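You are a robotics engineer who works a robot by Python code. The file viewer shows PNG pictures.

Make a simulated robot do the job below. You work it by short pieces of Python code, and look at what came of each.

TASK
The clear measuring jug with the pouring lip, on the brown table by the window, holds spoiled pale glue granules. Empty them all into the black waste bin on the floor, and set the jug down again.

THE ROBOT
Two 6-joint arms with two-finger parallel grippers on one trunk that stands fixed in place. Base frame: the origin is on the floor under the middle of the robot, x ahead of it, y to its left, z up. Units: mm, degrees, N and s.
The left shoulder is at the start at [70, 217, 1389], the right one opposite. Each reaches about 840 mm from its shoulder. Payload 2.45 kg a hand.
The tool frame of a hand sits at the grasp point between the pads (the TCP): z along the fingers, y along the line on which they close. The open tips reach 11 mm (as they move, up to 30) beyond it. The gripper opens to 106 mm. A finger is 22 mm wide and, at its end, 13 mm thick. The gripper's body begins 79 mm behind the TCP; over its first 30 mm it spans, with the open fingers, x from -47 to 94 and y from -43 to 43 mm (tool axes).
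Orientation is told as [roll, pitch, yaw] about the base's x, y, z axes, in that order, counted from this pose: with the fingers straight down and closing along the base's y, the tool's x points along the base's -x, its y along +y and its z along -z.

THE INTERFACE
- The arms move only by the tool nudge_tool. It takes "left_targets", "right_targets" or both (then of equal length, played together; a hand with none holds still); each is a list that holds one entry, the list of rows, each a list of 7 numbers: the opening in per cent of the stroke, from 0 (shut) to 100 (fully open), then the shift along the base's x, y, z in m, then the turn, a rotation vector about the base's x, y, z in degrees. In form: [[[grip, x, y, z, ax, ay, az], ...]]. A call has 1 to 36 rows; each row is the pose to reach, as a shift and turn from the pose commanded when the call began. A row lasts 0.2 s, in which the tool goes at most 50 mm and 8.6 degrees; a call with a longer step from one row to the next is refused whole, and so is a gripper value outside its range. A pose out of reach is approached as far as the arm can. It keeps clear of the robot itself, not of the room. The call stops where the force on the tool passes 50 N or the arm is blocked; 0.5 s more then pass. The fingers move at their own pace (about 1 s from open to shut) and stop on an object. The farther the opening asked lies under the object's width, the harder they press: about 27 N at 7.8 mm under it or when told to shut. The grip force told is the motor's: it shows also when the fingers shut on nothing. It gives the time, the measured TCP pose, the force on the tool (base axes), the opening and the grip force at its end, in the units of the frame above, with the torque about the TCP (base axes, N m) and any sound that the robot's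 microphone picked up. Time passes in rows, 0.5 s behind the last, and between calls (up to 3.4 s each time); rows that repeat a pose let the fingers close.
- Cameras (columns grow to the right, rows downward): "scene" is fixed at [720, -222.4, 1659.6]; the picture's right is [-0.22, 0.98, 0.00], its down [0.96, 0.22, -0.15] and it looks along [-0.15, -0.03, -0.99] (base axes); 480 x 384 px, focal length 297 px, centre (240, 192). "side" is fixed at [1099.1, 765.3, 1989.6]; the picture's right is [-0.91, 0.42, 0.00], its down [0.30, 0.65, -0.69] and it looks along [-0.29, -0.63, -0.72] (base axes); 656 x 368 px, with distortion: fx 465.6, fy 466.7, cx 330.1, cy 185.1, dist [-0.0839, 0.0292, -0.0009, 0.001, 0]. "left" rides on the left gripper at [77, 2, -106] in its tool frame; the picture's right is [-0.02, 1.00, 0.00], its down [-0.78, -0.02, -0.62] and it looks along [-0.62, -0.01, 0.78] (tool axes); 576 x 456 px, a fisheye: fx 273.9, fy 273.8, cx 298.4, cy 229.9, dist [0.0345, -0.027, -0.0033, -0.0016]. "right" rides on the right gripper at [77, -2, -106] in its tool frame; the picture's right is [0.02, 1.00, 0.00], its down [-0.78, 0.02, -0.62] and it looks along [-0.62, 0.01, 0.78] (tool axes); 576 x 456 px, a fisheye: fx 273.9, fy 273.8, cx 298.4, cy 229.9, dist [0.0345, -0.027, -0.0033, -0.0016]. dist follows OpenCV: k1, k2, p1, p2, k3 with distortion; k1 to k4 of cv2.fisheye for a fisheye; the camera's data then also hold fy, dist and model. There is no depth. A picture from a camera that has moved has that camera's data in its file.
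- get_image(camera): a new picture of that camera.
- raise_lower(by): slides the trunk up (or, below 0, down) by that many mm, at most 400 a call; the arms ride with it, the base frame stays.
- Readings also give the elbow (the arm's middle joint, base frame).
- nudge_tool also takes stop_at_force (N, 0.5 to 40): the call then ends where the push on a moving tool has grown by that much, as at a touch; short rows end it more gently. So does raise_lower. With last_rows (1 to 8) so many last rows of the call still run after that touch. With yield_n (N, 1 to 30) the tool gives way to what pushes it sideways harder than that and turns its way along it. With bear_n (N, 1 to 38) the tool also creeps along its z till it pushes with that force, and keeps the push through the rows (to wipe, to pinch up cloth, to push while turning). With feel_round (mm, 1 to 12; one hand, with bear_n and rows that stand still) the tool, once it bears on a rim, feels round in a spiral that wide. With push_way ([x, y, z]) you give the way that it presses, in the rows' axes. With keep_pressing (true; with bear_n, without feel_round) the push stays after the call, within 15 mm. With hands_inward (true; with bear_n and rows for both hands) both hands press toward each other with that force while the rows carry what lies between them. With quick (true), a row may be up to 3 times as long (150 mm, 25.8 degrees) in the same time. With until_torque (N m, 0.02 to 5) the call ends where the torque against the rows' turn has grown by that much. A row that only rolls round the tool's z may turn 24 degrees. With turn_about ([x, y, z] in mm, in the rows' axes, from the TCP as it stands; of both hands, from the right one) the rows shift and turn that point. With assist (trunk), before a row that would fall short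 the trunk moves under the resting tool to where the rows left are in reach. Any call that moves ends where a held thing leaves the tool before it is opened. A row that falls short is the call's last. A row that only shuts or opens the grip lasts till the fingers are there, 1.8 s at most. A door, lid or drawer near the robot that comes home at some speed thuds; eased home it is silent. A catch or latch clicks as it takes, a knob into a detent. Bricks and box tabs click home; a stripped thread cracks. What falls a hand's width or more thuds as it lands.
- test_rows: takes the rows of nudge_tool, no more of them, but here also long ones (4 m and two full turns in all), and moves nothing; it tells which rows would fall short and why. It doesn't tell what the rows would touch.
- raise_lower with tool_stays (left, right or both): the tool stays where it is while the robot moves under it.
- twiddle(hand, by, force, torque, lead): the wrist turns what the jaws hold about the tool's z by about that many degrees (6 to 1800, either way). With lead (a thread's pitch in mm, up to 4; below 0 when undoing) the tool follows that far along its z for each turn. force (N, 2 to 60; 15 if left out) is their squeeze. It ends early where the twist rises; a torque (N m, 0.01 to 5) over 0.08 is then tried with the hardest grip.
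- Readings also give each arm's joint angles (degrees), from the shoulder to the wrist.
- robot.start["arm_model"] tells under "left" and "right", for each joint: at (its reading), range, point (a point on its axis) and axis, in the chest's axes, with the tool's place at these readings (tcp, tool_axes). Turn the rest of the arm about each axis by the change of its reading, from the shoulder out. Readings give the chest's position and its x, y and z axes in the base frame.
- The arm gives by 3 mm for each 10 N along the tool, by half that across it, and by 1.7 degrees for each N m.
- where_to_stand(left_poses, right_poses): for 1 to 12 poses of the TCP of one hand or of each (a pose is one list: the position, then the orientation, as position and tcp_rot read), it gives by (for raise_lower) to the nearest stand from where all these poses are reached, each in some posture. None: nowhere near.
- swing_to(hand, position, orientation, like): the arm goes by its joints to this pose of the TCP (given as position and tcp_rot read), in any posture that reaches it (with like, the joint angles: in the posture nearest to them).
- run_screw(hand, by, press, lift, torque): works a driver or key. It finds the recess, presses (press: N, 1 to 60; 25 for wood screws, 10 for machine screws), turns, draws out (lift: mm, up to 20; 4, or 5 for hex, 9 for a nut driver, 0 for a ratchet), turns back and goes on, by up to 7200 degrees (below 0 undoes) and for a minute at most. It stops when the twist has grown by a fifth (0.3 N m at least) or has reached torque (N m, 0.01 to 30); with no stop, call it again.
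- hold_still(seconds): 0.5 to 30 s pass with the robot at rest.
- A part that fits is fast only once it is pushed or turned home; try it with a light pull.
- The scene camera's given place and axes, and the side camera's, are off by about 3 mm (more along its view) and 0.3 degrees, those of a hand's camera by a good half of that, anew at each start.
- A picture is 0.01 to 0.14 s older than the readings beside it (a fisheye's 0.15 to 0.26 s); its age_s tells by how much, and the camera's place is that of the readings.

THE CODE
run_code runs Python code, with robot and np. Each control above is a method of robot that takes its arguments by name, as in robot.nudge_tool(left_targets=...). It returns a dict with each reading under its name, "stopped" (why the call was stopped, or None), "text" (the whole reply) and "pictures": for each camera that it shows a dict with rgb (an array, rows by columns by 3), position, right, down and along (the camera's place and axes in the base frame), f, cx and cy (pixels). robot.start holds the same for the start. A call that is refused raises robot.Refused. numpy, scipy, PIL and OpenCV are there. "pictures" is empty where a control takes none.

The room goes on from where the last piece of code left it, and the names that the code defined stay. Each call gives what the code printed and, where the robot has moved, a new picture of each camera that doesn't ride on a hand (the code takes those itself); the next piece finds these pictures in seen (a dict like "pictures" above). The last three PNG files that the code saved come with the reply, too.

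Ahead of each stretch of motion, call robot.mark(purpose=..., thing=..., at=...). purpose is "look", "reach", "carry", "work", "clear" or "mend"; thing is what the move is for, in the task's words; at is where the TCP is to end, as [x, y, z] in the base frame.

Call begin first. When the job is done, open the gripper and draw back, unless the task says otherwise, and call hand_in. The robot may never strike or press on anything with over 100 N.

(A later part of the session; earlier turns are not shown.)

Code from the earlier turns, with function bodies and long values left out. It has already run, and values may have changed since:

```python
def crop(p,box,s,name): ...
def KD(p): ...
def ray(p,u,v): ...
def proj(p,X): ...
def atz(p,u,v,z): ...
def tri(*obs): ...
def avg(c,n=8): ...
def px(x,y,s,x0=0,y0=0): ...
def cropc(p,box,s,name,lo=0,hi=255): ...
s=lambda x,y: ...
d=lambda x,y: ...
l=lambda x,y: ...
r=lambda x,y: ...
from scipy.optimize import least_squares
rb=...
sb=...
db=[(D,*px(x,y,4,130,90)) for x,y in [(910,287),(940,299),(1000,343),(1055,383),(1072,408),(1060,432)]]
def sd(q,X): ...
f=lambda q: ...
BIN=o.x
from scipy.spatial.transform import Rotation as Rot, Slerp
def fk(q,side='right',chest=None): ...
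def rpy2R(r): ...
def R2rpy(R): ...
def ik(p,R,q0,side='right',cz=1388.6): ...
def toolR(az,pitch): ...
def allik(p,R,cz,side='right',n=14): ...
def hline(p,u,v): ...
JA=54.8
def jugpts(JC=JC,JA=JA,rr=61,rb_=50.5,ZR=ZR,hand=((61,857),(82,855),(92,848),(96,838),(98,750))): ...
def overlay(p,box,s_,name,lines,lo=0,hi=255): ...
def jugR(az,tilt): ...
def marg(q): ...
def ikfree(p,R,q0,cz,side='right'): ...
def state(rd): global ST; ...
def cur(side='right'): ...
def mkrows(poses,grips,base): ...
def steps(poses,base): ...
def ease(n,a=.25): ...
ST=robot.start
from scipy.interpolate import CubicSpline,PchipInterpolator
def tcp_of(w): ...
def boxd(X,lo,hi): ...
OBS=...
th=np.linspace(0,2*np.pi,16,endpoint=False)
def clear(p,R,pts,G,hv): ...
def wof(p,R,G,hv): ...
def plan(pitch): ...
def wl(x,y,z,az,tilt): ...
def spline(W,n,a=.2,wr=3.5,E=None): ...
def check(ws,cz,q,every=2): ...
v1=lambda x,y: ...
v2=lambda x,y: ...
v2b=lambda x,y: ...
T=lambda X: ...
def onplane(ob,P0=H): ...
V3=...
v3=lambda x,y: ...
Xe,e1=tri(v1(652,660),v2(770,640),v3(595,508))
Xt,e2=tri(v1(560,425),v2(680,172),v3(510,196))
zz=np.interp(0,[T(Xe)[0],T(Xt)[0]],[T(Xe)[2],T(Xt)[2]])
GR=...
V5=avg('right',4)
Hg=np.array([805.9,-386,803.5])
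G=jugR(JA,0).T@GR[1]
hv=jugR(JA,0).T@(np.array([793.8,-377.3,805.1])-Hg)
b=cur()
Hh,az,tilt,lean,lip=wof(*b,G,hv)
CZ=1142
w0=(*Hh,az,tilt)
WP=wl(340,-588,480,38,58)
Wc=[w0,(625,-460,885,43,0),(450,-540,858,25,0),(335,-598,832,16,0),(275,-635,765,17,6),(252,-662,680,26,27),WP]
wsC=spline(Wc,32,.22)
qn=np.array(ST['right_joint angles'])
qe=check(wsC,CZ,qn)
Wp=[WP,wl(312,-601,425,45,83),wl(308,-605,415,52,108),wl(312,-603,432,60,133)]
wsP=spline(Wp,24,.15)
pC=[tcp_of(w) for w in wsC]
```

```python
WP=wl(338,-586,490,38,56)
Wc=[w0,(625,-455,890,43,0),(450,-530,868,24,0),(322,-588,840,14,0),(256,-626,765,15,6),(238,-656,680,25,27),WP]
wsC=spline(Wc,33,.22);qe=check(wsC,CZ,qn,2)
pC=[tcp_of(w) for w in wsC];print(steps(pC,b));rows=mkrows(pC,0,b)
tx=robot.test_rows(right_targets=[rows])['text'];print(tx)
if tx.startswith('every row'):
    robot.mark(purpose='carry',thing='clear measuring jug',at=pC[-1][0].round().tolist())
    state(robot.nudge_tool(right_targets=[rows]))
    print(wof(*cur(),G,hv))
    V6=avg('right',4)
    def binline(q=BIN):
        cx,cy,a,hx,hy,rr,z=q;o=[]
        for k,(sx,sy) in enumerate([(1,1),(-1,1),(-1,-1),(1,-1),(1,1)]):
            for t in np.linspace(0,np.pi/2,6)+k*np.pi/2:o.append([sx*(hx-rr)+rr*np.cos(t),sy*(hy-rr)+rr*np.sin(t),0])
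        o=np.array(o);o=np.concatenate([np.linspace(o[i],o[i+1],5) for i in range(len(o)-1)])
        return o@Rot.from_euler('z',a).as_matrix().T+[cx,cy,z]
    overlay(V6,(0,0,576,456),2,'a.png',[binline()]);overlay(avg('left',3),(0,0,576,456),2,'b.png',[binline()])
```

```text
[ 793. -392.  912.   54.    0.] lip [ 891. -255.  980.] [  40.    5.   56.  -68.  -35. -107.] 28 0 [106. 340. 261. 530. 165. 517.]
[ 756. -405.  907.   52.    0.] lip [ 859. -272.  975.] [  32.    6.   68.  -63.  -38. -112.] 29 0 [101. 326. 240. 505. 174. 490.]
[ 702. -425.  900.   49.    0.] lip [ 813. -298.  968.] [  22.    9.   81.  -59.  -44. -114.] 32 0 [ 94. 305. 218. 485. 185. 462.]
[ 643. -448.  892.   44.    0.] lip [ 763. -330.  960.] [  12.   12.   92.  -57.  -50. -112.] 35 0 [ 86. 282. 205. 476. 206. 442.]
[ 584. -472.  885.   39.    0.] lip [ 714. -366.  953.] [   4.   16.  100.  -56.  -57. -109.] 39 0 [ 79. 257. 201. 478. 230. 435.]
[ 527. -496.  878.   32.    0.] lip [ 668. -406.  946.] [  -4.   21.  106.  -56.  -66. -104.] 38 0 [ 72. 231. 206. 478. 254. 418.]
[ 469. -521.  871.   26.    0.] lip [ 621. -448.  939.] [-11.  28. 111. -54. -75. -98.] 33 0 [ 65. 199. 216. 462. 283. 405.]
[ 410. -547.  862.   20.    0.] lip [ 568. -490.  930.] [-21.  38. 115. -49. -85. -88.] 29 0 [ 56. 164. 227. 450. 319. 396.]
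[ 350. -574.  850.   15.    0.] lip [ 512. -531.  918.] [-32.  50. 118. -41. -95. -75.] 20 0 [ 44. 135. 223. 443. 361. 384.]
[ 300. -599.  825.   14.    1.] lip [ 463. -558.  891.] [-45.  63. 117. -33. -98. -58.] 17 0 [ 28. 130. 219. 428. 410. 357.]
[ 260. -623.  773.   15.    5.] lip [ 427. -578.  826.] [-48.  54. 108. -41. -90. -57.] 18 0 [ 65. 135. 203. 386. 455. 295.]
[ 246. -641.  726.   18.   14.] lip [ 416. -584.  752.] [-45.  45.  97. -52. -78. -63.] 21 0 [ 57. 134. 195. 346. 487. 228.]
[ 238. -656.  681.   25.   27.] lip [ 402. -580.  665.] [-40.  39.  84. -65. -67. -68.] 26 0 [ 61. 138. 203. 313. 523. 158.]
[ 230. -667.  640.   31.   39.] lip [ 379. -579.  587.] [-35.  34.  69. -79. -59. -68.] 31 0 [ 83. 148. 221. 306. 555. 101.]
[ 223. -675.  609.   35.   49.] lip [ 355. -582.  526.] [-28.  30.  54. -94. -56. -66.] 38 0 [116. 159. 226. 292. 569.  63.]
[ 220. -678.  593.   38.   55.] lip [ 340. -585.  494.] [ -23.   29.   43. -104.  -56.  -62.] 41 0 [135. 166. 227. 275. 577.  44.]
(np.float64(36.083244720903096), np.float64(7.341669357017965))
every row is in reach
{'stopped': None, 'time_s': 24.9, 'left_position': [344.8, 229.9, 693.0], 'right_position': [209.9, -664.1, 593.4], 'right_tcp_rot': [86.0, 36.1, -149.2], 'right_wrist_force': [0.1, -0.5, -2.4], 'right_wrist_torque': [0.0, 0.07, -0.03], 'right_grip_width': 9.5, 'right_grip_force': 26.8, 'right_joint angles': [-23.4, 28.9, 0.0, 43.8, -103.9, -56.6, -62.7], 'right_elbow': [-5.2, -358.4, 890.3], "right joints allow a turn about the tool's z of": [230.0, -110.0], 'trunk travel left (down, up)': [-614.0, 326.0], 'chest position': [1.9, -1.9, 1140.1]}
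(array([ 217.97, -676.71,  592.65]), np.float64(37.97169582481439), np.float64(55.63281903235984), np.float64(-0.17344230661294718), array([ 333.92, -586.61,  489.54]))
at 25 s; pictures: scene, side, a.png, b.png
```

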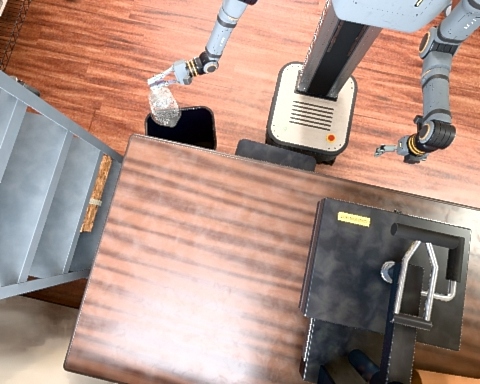

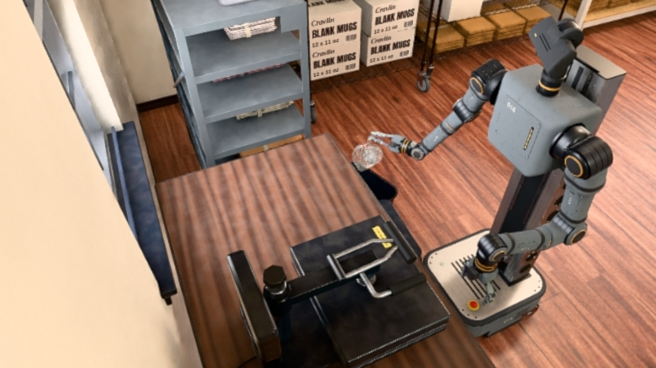

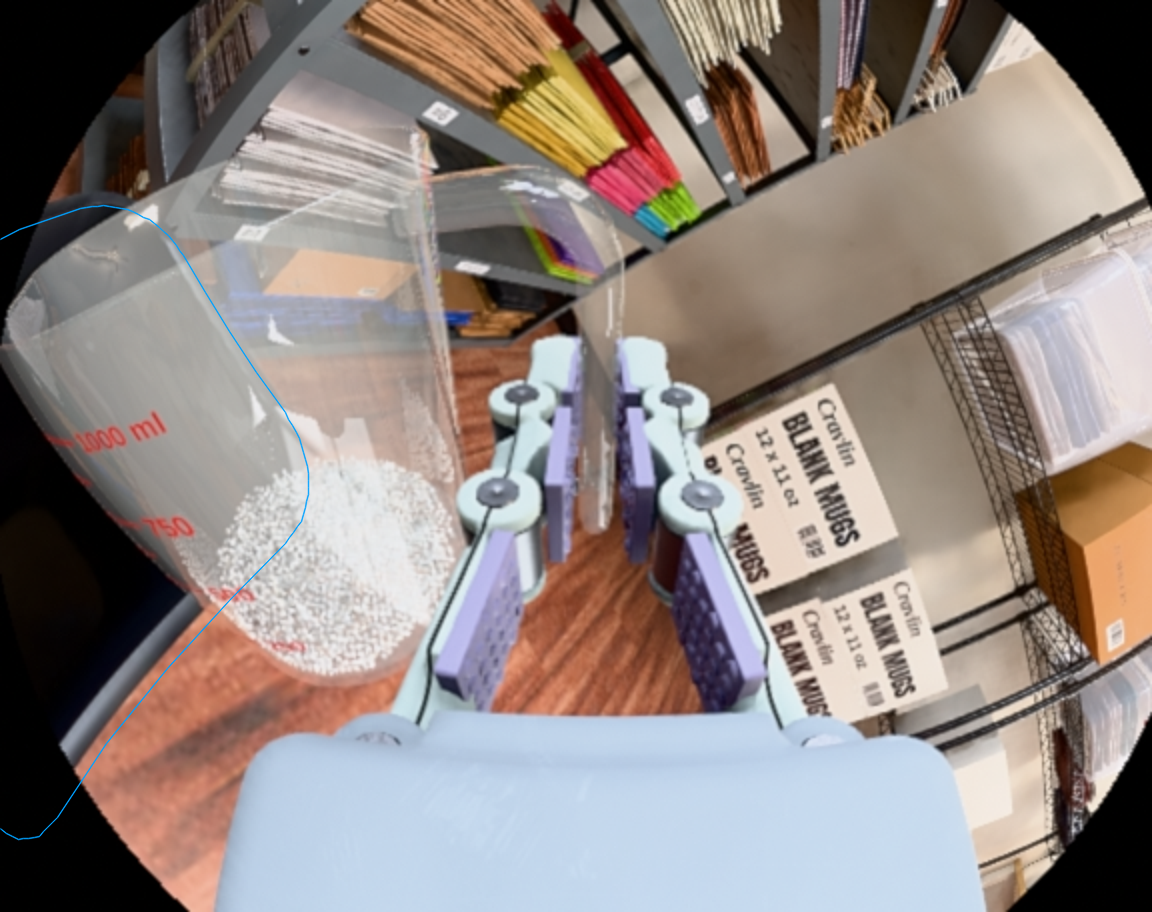

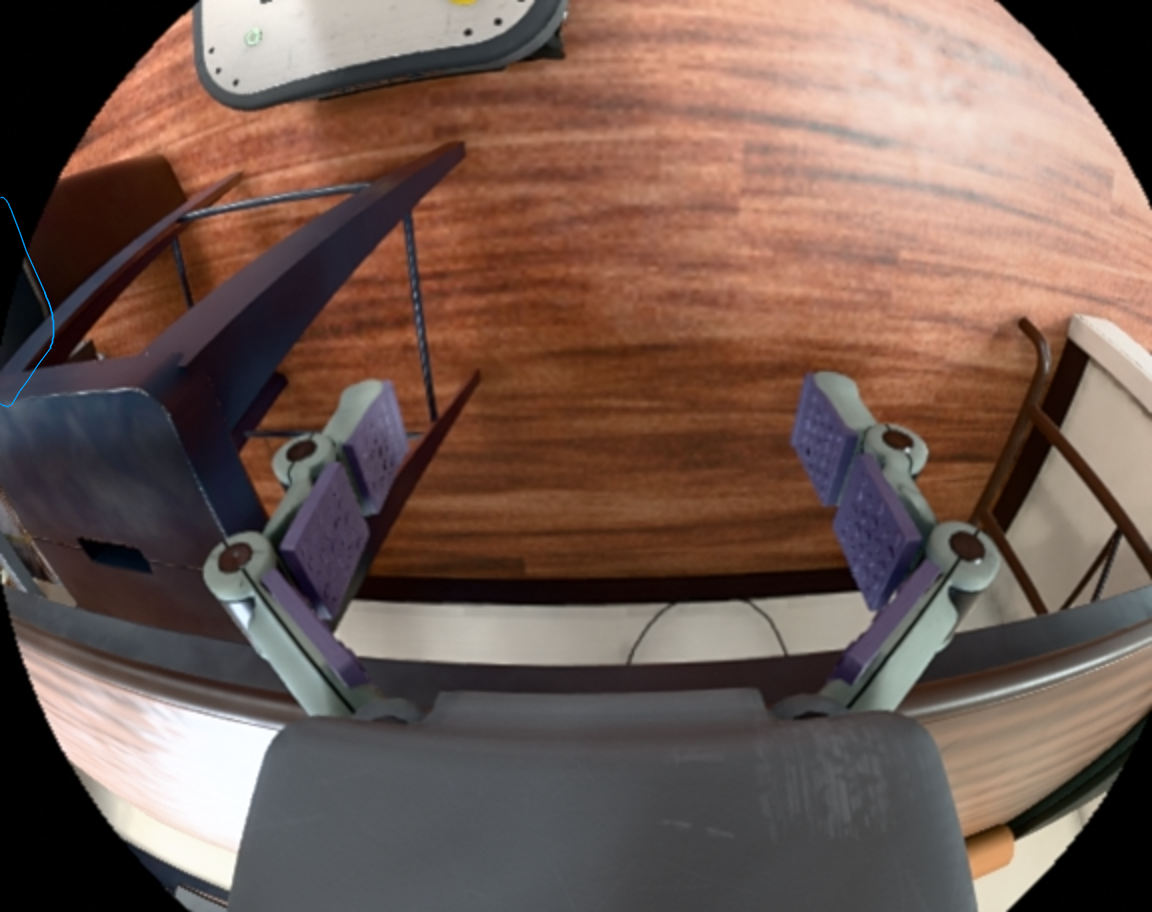

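```python
nb=[(V6,*px(x,y,2)) for x,y in [(76,762),(130,692),(200,612),(300,500),(285,432),(200,285),(172,240),(105,192)]]
f=lambda q:[sd(q,atz(*o,q[6]))*w for ob,w in((rb,1),(sb,.5),(db,.3),(nb,1.5)) for o in ob]
o=least_squares(f,BIN);print(o.x,o.fun.round(1));BIN=o.x
zr=BIN[6];OBS['bin']=([160,-780,0],[490,-390,zr])
b=cur();Hh,az,tilt,lean,lip=wof(*b,G,hv);w1=(*Hh,az,tilt)
lx,ly=BIN[0]-14,BIN[1]-18
Wp=[w1,wl(lx+4,ly+3,zr+42,45,83),wl(lx,ly,zr+28,52,108),wl(lx+4,ly+2,zr+38,60,133)]
Et=np.cumsum(np.r_[1.2,3,4.5,5,5,5,4.5,4,3.5,3,np.full(15,2.6),2.2,1.2]);Et/=Et[-1]
Wp=np.array(Wp);wsP=PchipInterpolator((Wp[:,4]-Wp[0,4])/(Wp[-1,4]-Wp[0,4]),Wp)(Et)
_=check(wsP,CZ,np.array(ST['right_joint angles']),3)
pP=[tcp_of(w) for w in wsP];pP+=[pP[-1]]*4;rows=mkrows(pP,0,b);print(steps(pP,b),len(rows))
print(robot.test_rows(right_targets=[rows])['text'])
```

```text
[ 325.   -580.19    0.33  120.3   155.51   55.94  387.81] [  3.    3.5   1.3   1.    2.    2.7   2.    2.4   1.3  -0.1   1.1  -0.4
  -1.2  -1.6  -0.3  -0.1  -1.4  -3.6  -1.1   3.7   5.3   4.5   3.3   2.1
   0.7  -0.2   0.3  -0.2  -0.9  -3.   -3.3  -2.4  -0.6   0.8  -0.2  -0.6
   2.2   3.4  -2.1  -1.9  -2.3  -1.2 -10.9   0.2  -1.7   5.7]
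[ 226. -674.  590.   40.   64.] lip [ 330. -587.  469.] [ -20.   28.   39. -109.  -57.  -68.] 37 0 [144. 168. 220. 262. 575.  33.]
[ 246. -662.  588.   44.   78.] lip [ 318. -593.  438.] [ -17.   27.   35. -115.  -59.  -79.] 33 0 [148. 168. 207. 250. 560.  40.]
[ 265. -648.  590.   47.   90.] lip [ 312. -598.  422.] [ -15.   26.   34. -119.  -60.  -89.] 32 0 [145. 167. 189. 246. 544.  34.]
[ 281. -632.  593.   49.   98.] lip [ 311. -598.  418.] [ -16.   25.   37. -121.  -60.  -99.] 35 0 [139. 167. 171. 231. 528.  30.]
[ 297. -615.  596.   51.  105.] lip [ 311. -598.  416.] [ -16.   25.   40. -122.  -60. -107.] 38 0 [135. 168. 155. 217. 509.  29.]
[ 311. -598.  597.   53.  112.] lip [ 311. -599.  415.] [ -15.   24.   40. -125.  -60. -115.] 38 0 [133. 171. 137. 202. 494.  28.]
[ 325. -579.  596.   56.  120.] lip [ 311. -599.  417.] [ -15.   22.   40. -129.  -61. -122.] 35 0 [129. 172. 120. 190. 480.  29.]
[ 338. -557.  596.   58.  127.] lip [ 313. -598.  421.] [ -14.   21.   41. -132.  -61. -129.] 32 0 [116. 170. 105. 178. 469.  33.]
[ 347. -540.  595.   60.  133.] lip [ 315. -596.  426.] [ -14.   20.   41. -135.  -62. -134.] 29 0 [106. 170.  94. 169. 460.  38.]
(np.float64(8.26880929052835), np.float64(4.9313268712012075)) 31
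every row is in reach
at 25 s; pictures: scene, side
```

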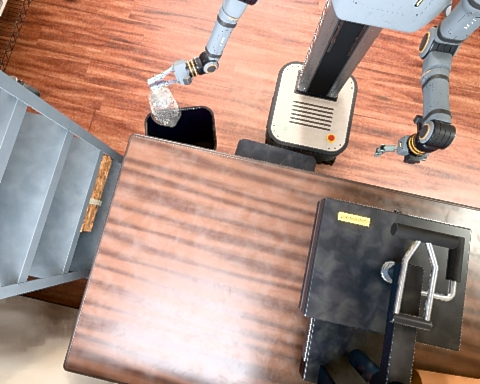

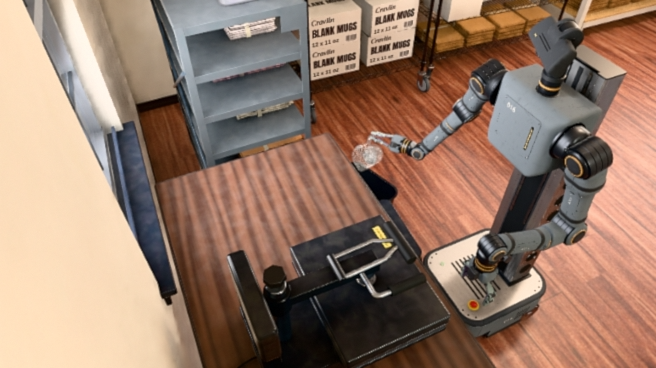

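```python
robot.mark(purpose='work',thing='glue granules into the black waste bin',at=pP[-1][0].round().tolist())
rd=robot.nudge_tool(right_targets=[rows]);state(rd)
print(wof(*cur(),G,hv))
V7=avg('right',4);crop(V7,(0,0,576,456),2,'a.png');crop(avg('scene',4),(110,40,270,180),6,'b.png');crop(avg('side',4),(320,110,450,230),7,'c.png')
```

```text
{'stopped': None, 'time_s': 31.7, 'left_position': [345.0, 230.3, 692.8], 'right_position': [336.9, -532.9, 592.6], 'right_tcp_rot': [94.5, -41.2, -127.3], 'right_wrist_force': [0.8, 1.0, -1.3], 'right_mean force': [0.0, 0.15, -1.58], 'right_wrist_torque': [0.1, -0.05, 0.0], 'right_grip_width': 9.5, 'right_grip_force': 26.1, 'right_joint angles': [-15.3, 20.4, 0.0, 43.7, -134.2, -60.5, -135.6], 'right_elbow': [27.5, -322.5, 864.3], "right joints allow a turn about the tool's z of": [300.0, -30.0], 'trunk travel left (down, up)': [-614.0, 326.0], 'chest position': [2.2, -1.5, 1140.2]}
(array([ 349.28, -541.28,  593.64]), np.float64(60.02623153306647), np.float64(133.32220560604247), np.float64(0.5839449825583376), array([ 313.13, -600.58,  428.21]))
at 32 s; pictures: scene, side, a.png, b.png, c.png
```

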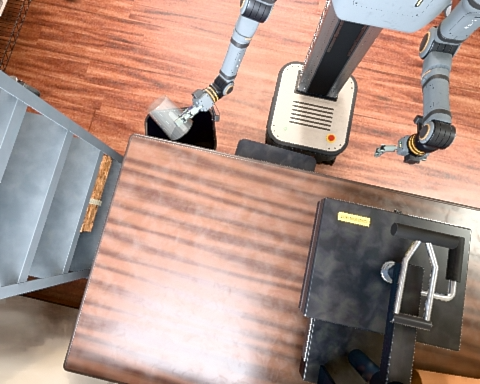

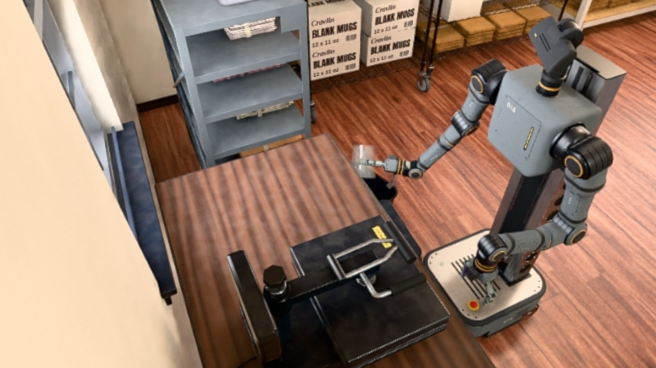

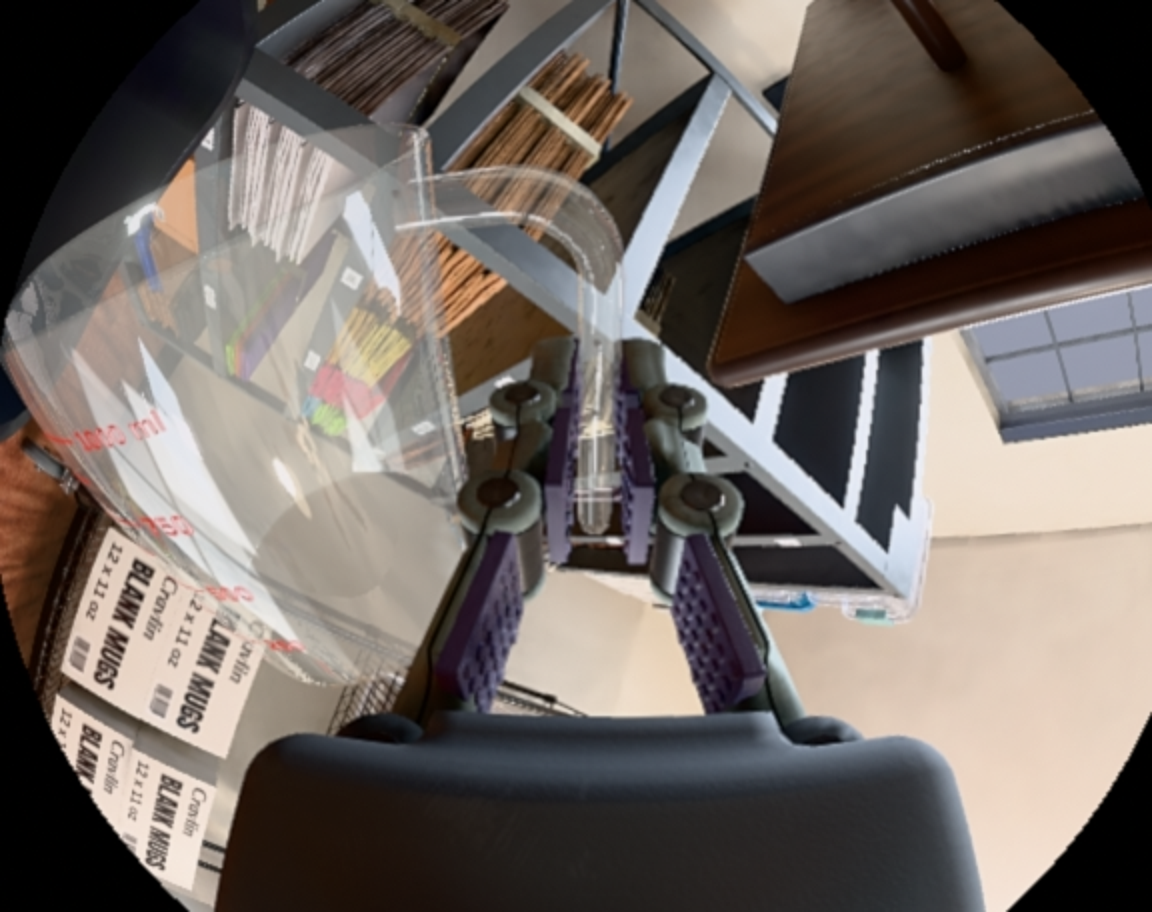

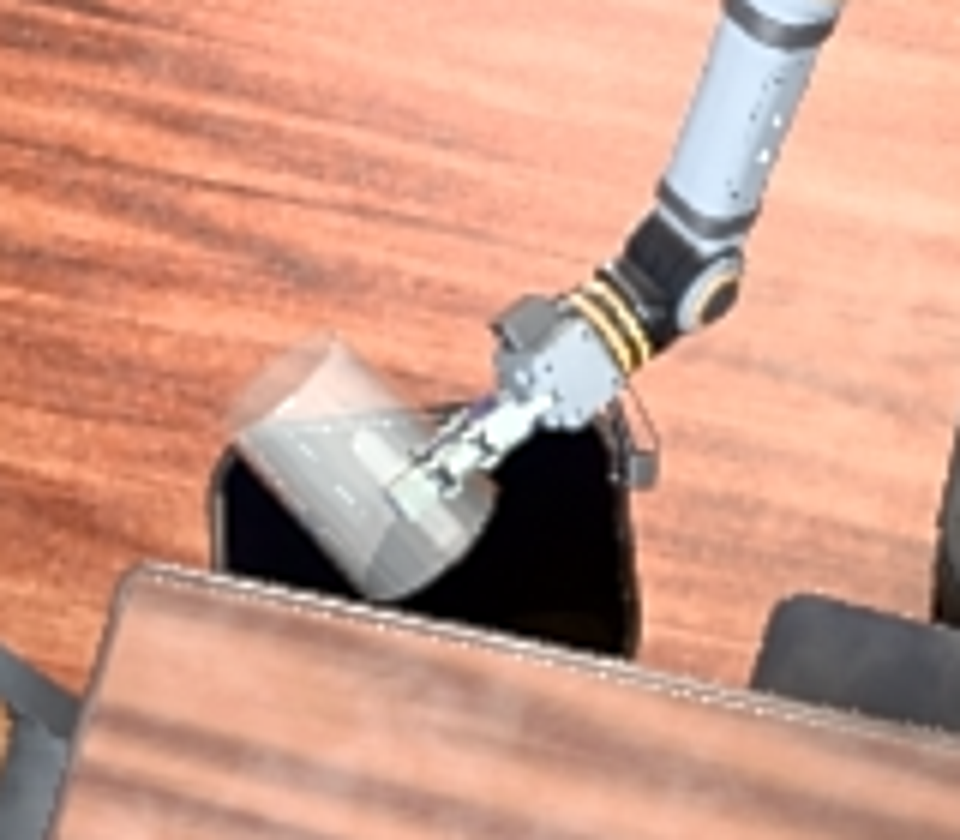

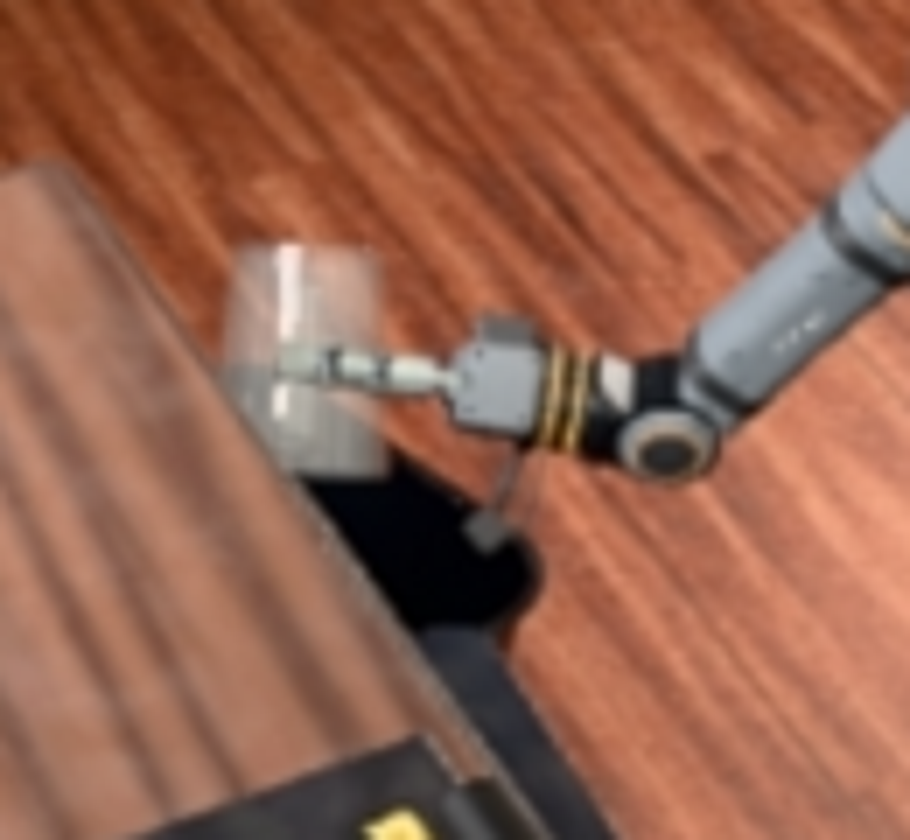

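```python
V7=avg('right',8);crop(V7,(0,90,120,260),6,'a.png');crop(V7,(40,200,240,355),6,'b.png');crop(avg('left',6),(0,0,240,220),4,'c.png')
```

```text
at 32 s; pictures: a.png, b.png, c.png
```

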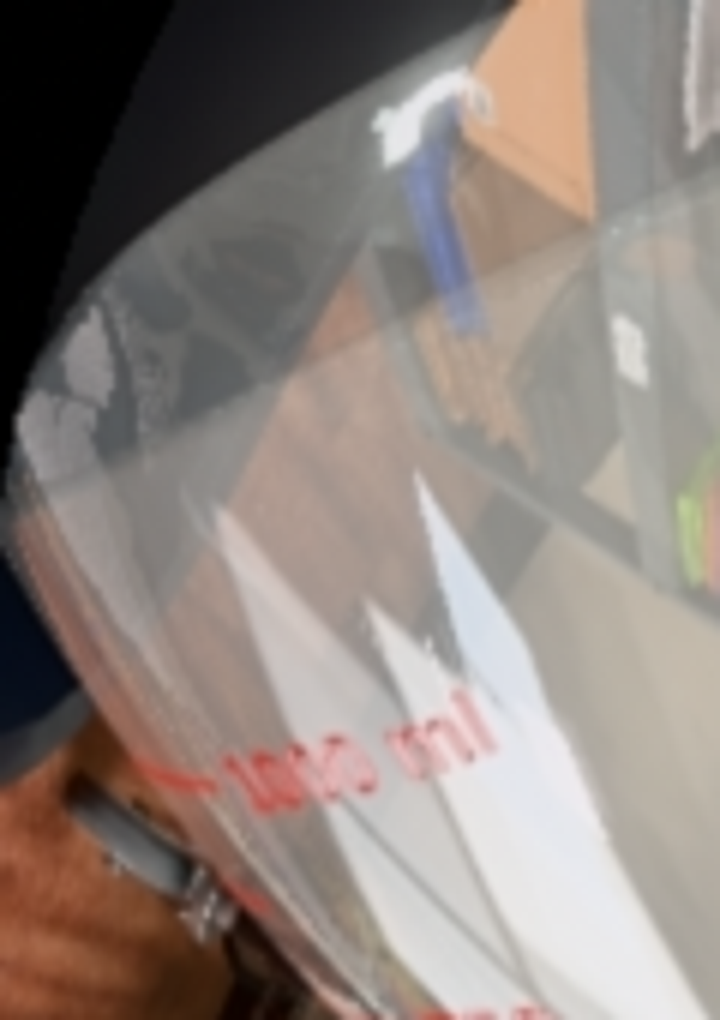

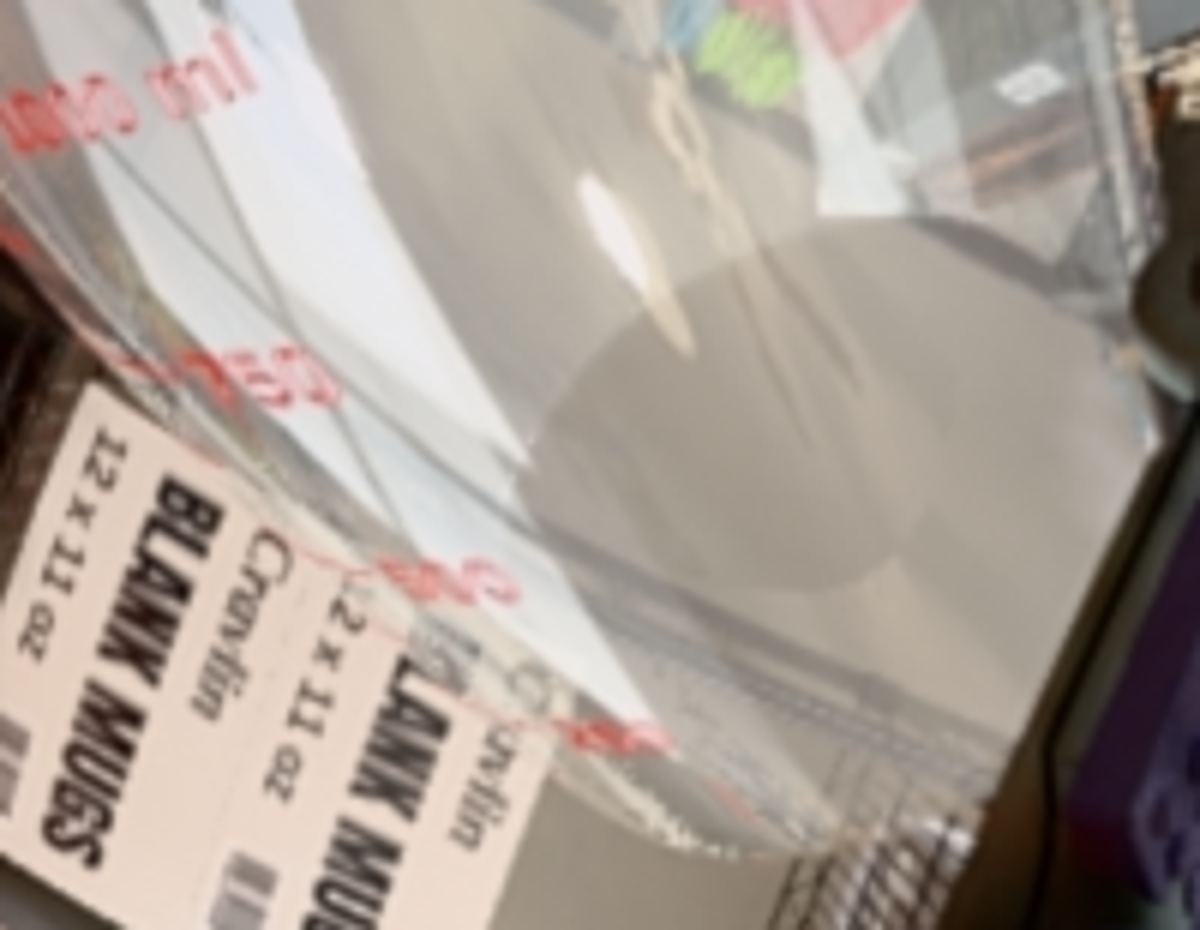

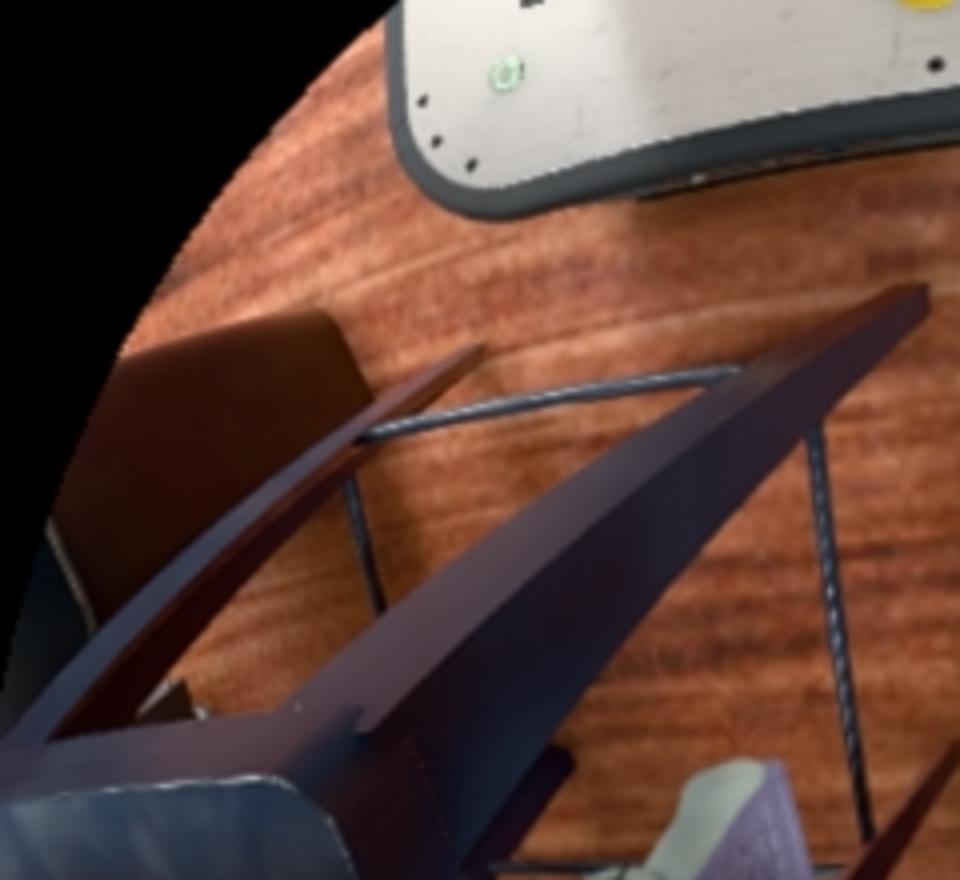

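```python
b=cur();Hh,az,tilt,lean,lip=wof(*b,G,hv);w2=(*Hh,az,tilt)
Wb=[w2,(288,-608,620,48,95),(246,-645,665,33,55),(242,-640,728,20,22),(262,-620,785,15,5),(322,-588,840,14,0),(450,-530,868,24,0),(625,-455,888,43,0),(Hg[0],Hg[1],903,JA,0)]
dense=spline(Wb,0,E=np.linspace(0,1,600));pd_=[tcp_of(w) for w in dense]
cost=np.r_[0,np.cumsum([((np.linalg.norm(pd_[i+1][0]-pd_[i][0])/50)**6+(np.degrees(Rot.from_matrix(pd_[i+1][1]@pd_[i][1].T).magnitude())/8.6)**6)**(1/6) for i in range(599)])];print(cost[-1])
wsB=np.array([[np.interp(t*cost[-1],cost,dense[:,k]) for k in range(5)] for t in ease(36,.15)])
_=check(wsB,1141,np.array(ST['right_joint angles']),2)
pB=[tcp_of(w) for w in wsB];print(steps(pB,b));rows=mkrows(pB,0,b)
print(robot.test_rows(right_targets=[rows])['text'])
```

```text
28.09153941672706
[ 342. -550.  596.   59.  129.] lip [ 314. -596.  422.] [ -15.   21.   42. -133.  -61. -131.] 31 0 [112. 170. 100. 174. 465.  35.]
[ 322. -572.  602.   56.  118.] lip [ 311. -588.  422.] [ -18.   23.   47. -126.  -60. -124.] 38 0 [128. 178. 116. 192. 474.  34.]
[ 300. -596.  612.   51.  104.] lip [ 316. -576.  433.] [ -23.   25.   54. -116.  -58. -115.] 43 0 [121. 181. 135. 221. 489.  45.]
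[ 281. -614.  624.   46.   90.] lip [ 328. -565.  456.] [ -28.   27.   61. -104.  -57. -108.] 38 0 [113. 177. 153. 234. 500.  69.]
[ 263. -632.  639.   41.   76.] lip [ 343. -561.  492.] [ -32.   30.   67.  -93.  -58. -100.] 34 0 [105. 170. 168. 255. 517.  88.]
[ 249. -643.  656.   36.   62.] lip [ 362. -562.  540.] [-37.  33.  75. -81. -61. -93.] 29 0 [ 93. 162. 188. 288. 522.  99.]
[ 245. -645.  676.   30.   48.] lip [ 386. -563.  597.] [-40.  37.  82. -71. -65. -86.] 26 0 [ 72. 153. 202. 314. 523. 122.]
[ 243. -643.  701.   24.   34.] lip [ 404. -570.  664.] [-43.  41.  91. -60. -71. -79.] 23 0 [ 59. 143. 197. 317. 506. 161.]
[ 242. -639.  734.   19.   20.] lip [ 413. -579.  741.] [-47.  47.  99. -50. -80. -68.] 19 0 [ 54. 137. 202. 345. 489. 216.]
[ 260. -622.  781.   15.    6.] lip [ 428. -576.  832.] [-50.  58. 110. -39. -92. -56.] 16 0 [ 68. 135. 209. 391. 455. 293.]
[ 317. -591.  838.   14.    0.] lip [ 480. -550.  906.] [-41.  61. 118. -34. -99. -62.] 16 0 [ 32. 131. 222. 437. 392. 364.]
[ 395. -554.  859.   19.    0.] lip [ 554. -501.  927.] [-23.  41. 116. -47. -88. -86.] 27 0 [ 53. 155. 226. 448. 329. 385.]
[ 475. -519.  872.   27.    0.] lip [ 626. -444.  940.] [-10.  27. 111. -55. -74. -98.] 33 0 [ 66. 203. 214. 463. 280. 398.]
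[ 557. -483.  881.   36.    0.] lip [ 693. -385.  949.] [   0.   19.  104.  -56.  -61. -107.] 40 0 [ 75. 245. 202. 479. 242. 418.]
[ 639. -450.  889.   44.    0.] lip [ 759. -333.  957.] [  12.   12.   92.  -57.  -50. -112.] 35 0 [ 83. 280. 202. 475. 207. 432.]
[ 720. -418.  896.   50.    0.] lip [ 828. -289.  964.] [  25.    8.   76.  -61.  -42. -112.] 31 0 [ 90. 313. 219. 488. 180. 461.]
[ 782. -395.  901.   54.    0.] lip [ 882. -259.  969.] [  37.    5.   58.  -68.  -36. -106.] 28 0 [ 95. 337. 247. 520. 168. 499.]
[ 806. -386.  903.   55.    0.] lip [ 903. -249.  971.] [  43.    4.   49.  -73.  -33. -101.] 27 0 [ 97. 346. 260. 534. 160. 508.]
(np.float64(43.71795389743662), np.float64(7.525540949141078))
every row is in reach
at 32 s; pictures: scene, side
```

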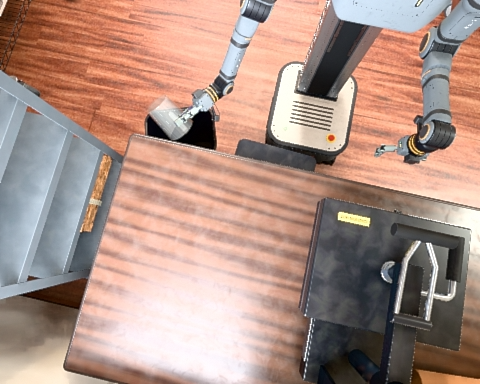

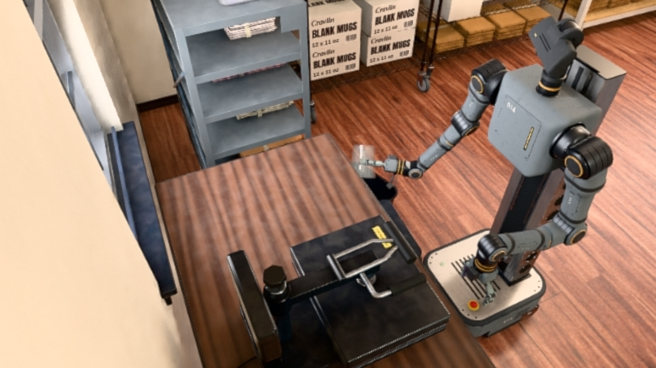

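```python
robot.mark(purpose='carry',thing='clear measuring jug',at=[794,-377,805])
state(robot.nudge_tool(right_targets=[rows]))
print(wof(*cur(),G,hv))
V8=avg('right',6);crop(V8,(0,0,576,456),2,'a.png');crop(avg('scene',6),(100,60,270,200),6,'b.png')
```

```text
{'stopped': None, 'time_s': 40.4, 'left_position': [344.9, 230.4, 693.1], 'right_position': [792.9, -375.2, 905.9], 'right_tcp_rot': [-15.6, 83.6, 128.9], 'right_wrist_force': [0.9, -0.1, -1.4], 'right_wrist_torque': [-0.11, 0.11, -0.02], 'right_grip_width': 9.5, 'right_grip_force': 26.9, 'right_joint angles': [42.0, 3.7, 0.0, 51.4, -71.2, -34.4, -103.4], 'right_elbow': [290.2, -239.3, 938.7], "right joints allow a turn about the tool's z of": [270.0, -70.0], 'trunk travel left (down, up)': [-614.0, 326.0], 'chest position': [3.9, -0.5, 1140.6]}
(array([ 804.95, -383.96,  904.23]), np.float64(54.514605512714304), np.float64(0.20454342331716835), np.float64(0.27090909907675403), array([ 902.84, -247.15,  966.63]))
at 40 s; pictures: scene, side, a.png, b.png
```

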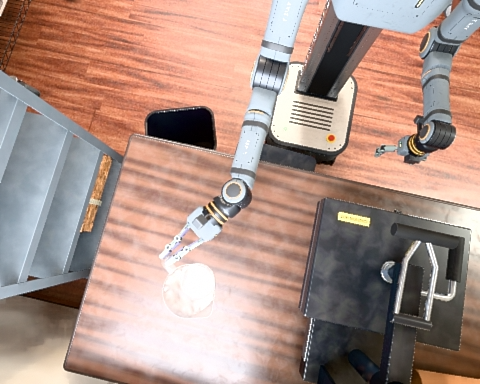

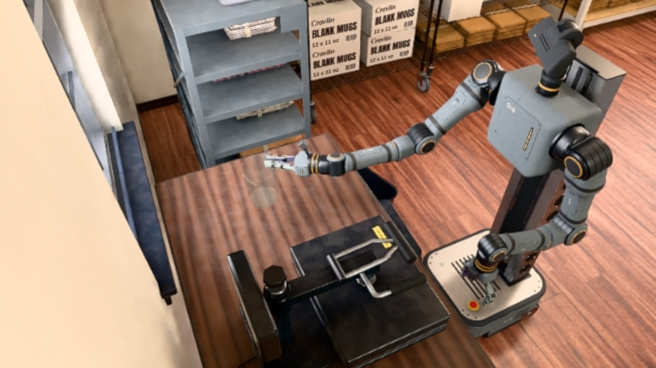

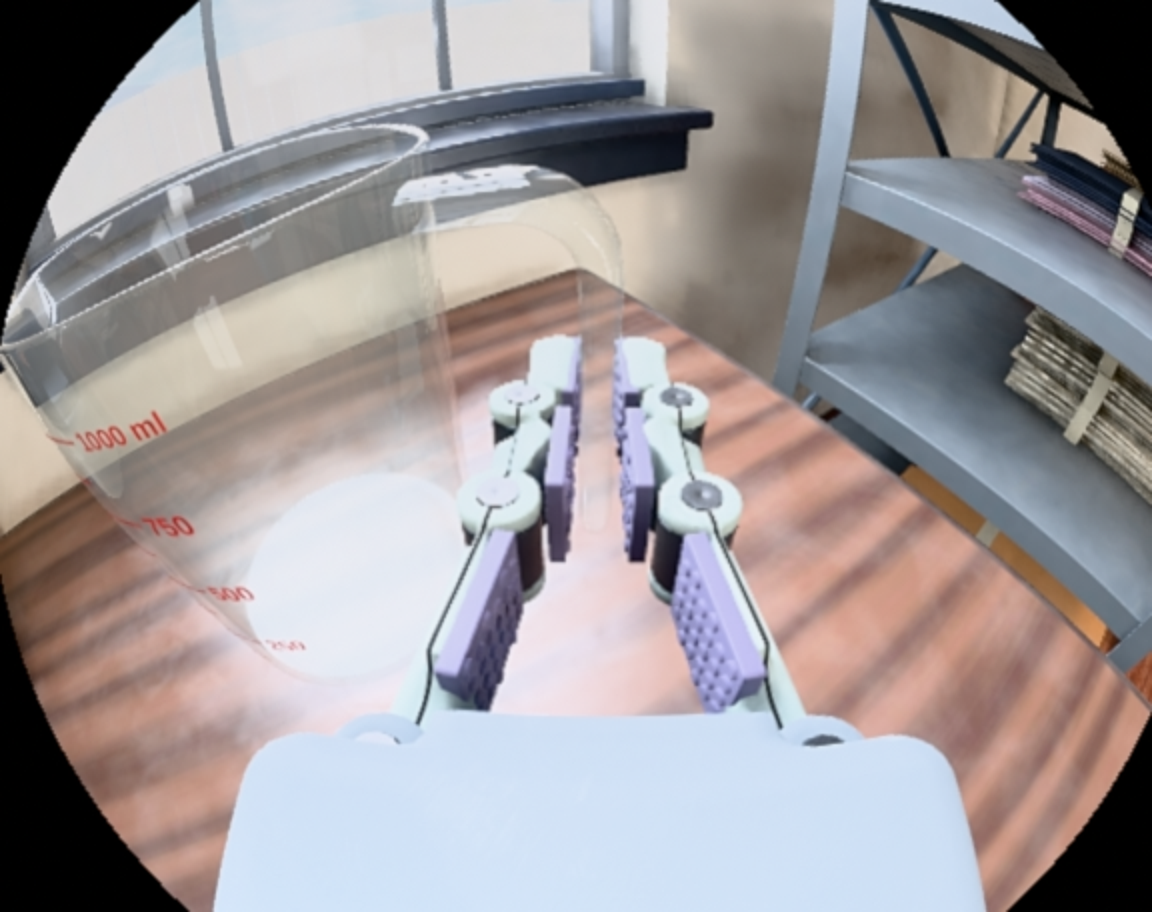

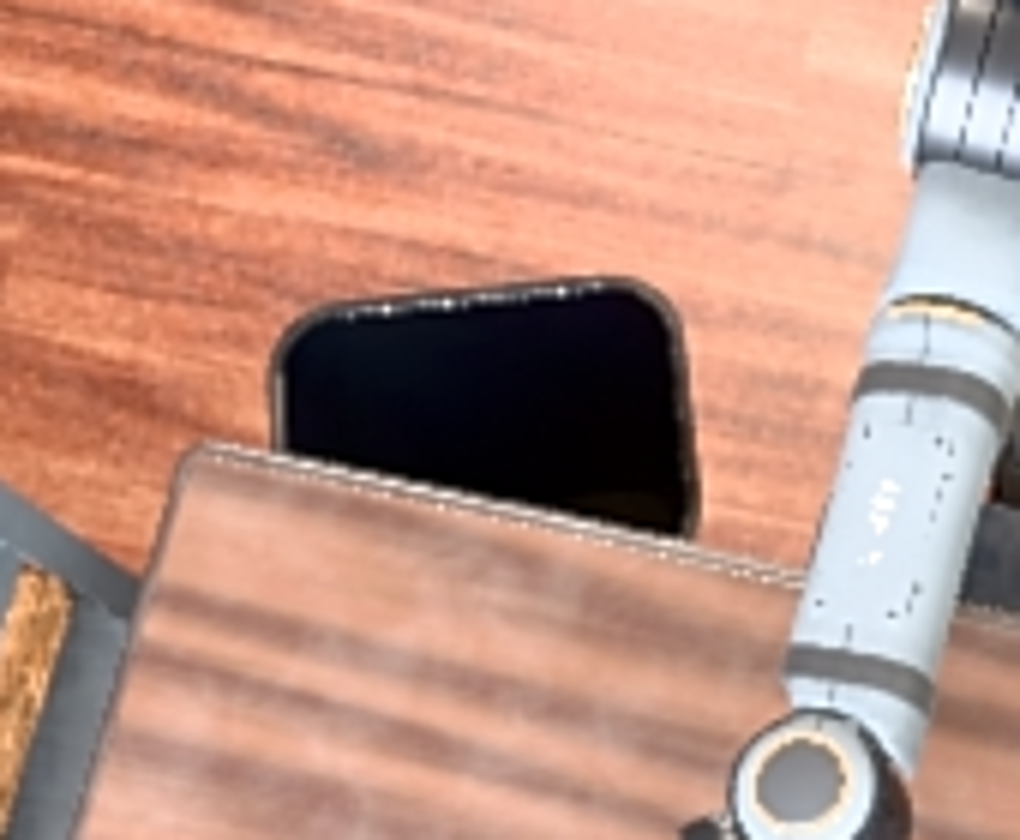

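```python
state(robot.raise_lower(by=-94))
state(robot.nudge_tool(right_targets=[[[0,0,0,-0.0012*(i+1),0,0,0] for i in range(9)]],stop_at_force=1.5))
V9=avg('right',4);crop(V9,(0,0,576,456),2,'a.png')
```

```text
{'stopped': None, 'time_s': 42.2, 'left_position': [345.9, 231.3, 599.4], 'right_position': [791.0, -376.1, 810.9], 'right_tcp_rot': [-15.1, 83.6, 129.2], 'right_wrist_force': [1.0, -1.5, -2.2], 'right_wrist_torque': [-0.13, 0.1, 0.01], 'right_grip_width': 9.5, 'right_grip_force': 26.8, 'right_joint angles': [42.0, 3.7, 0.0, 51.3, -71.4, -34.4, -103.3], 'right_elbow': [292.2, -236.0, 845.6], 'trunk travel left (down, up)': [-520.0, 420.0], 'chest position': [3.5, 0.4, 1047.1]}
{'stopped': "stopped in row 6 (right hand): the force on the tool changed by as much as was asked; the commanded pose now lies on the row's line, as far along as the tool got", 'time_s': 43.9, 'left_position': [346.0, 231.2, 599.1], 'right_position': [792.9, -375.5, 805.7], 'right_tcp_rot': [-17.2, 83.6, 127.3], 'right_wrist_force': [0.3, 1.0, -0.6], 'right_wrist_torque': [-0.01, 0.0, 0.0], 'right_grip_width': 9.5, 'right_grip_force': 26.7, 'right_joint angles': [42.1, 3.8, 0.0, 50.5, -72.4, -34.1, -101.8], 'right_elbow': [290.3, -231.5, 847.1], "right joints allow a turn about the tool's z of": [270.0, -70.0], 'trunk travel left (down, up)': [-520.0, 420.0], 'chest position': [3.5, 0.4, 1047.1], 'stopped in row 6 (right hand)': "the force on the tool changed by as much as was asked; the commanded pose now lies on the row's line, as far along as the tool got"}
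at 44 s; pictures: scene, side, a.png
```

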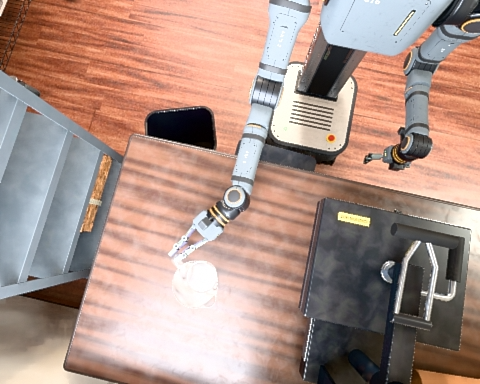

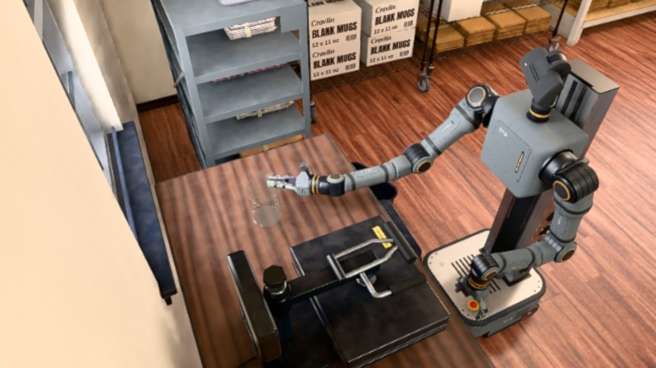

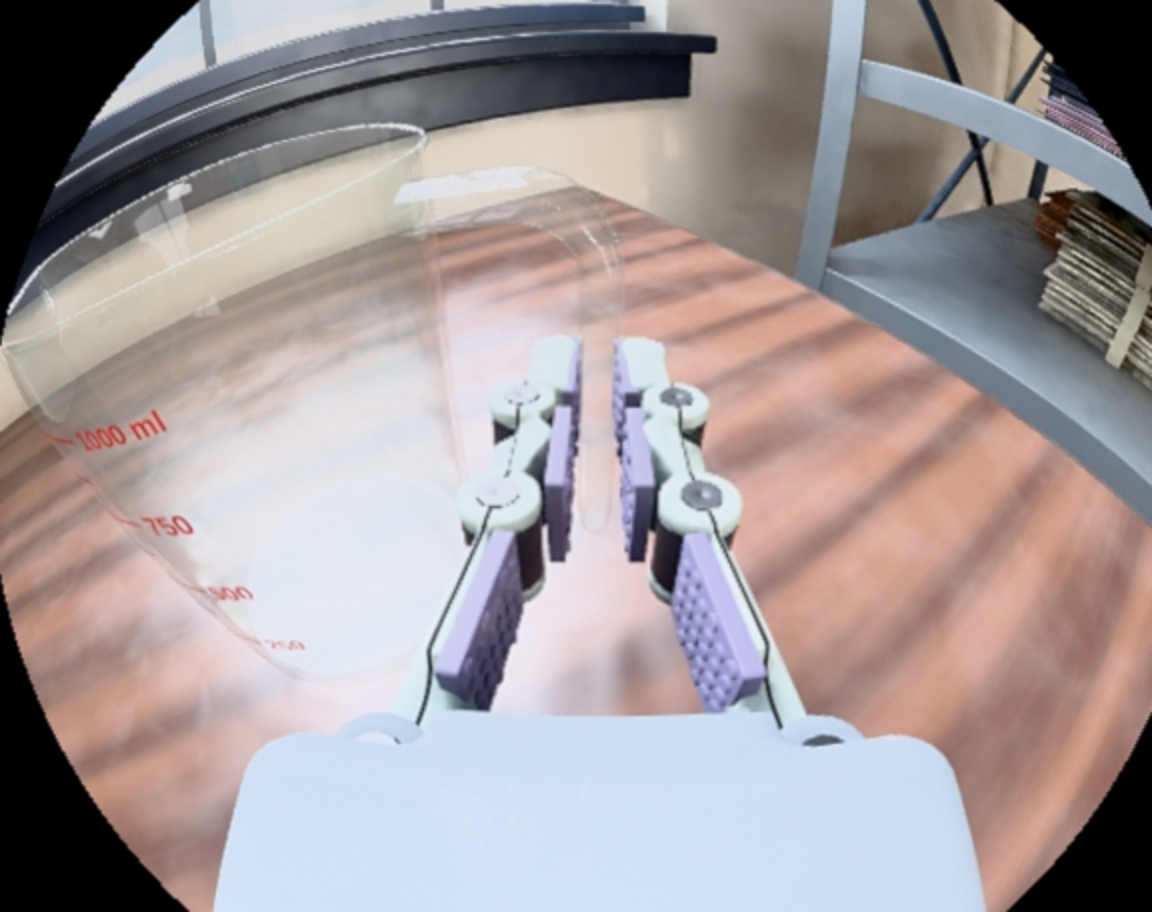

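```python
b=cur();E=ease(11,.35)
poses=[b,b]+[(b[0]-b[1][:,2]*135*t+np.array([0,0,35])*max(0,(t-.45)/.55)**2,b[1]) for t in E]
gr=[20,20]+[20+80*np.clip((t-.55)/.4,0,1) for t in E]
rows=mkrows(poses,gr,b)
for r_ in rows: r_[4:]=[0,0,0]
tx=robot.test_rows(right_targets=[rows])['text'];print(tx)
if tx.startswith('every row'):
    robot.mark(purpose='clear',thing='clear measuring jug',at=poses[-1][0].round().tolist())
    state(robot.nudge_tool(right_targets=[rows]))
    crop(avg('right',4),(0,0,576,456),2,'a.png');S2=avg('scene',8);crop(S2,(0,0,480,384),3,'b.png');crop(avg('left',6),(0,0,576,456),2,'c.png')
```

```text
every row is in reach
{'stopped': None, 'time_s': 48.0, 'left_position': [345.9, 231.4, 599.1], 'right_position': [682.1, -298.2, 856.9], 'right_tcp_rot': [-15.6, 83.5, 129.0], 'right_wrist_force': [-0.1, 0.0, 0.4], 'right_wrist_torque': [-0.04, 0.02, 0.03], 'right_grip_width': 105.9, 'right_grip_force': 0.2, 'right_joint angles': [19.7, -8.1, 0.0, 93.9, -61.4, -45.0, -130.7], 'right_elbow': [196.6, -175.0, 782.8], "right joints allow a turn about the tool's z of": [300.0, -40.0], 'trunk travel left (down, up)': [-520.0, 420.0], 'chest position': [2.2, 0.0, 1047.1]}
at 48 s; pictures: scene, side, a.png, b.png, c.png
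```

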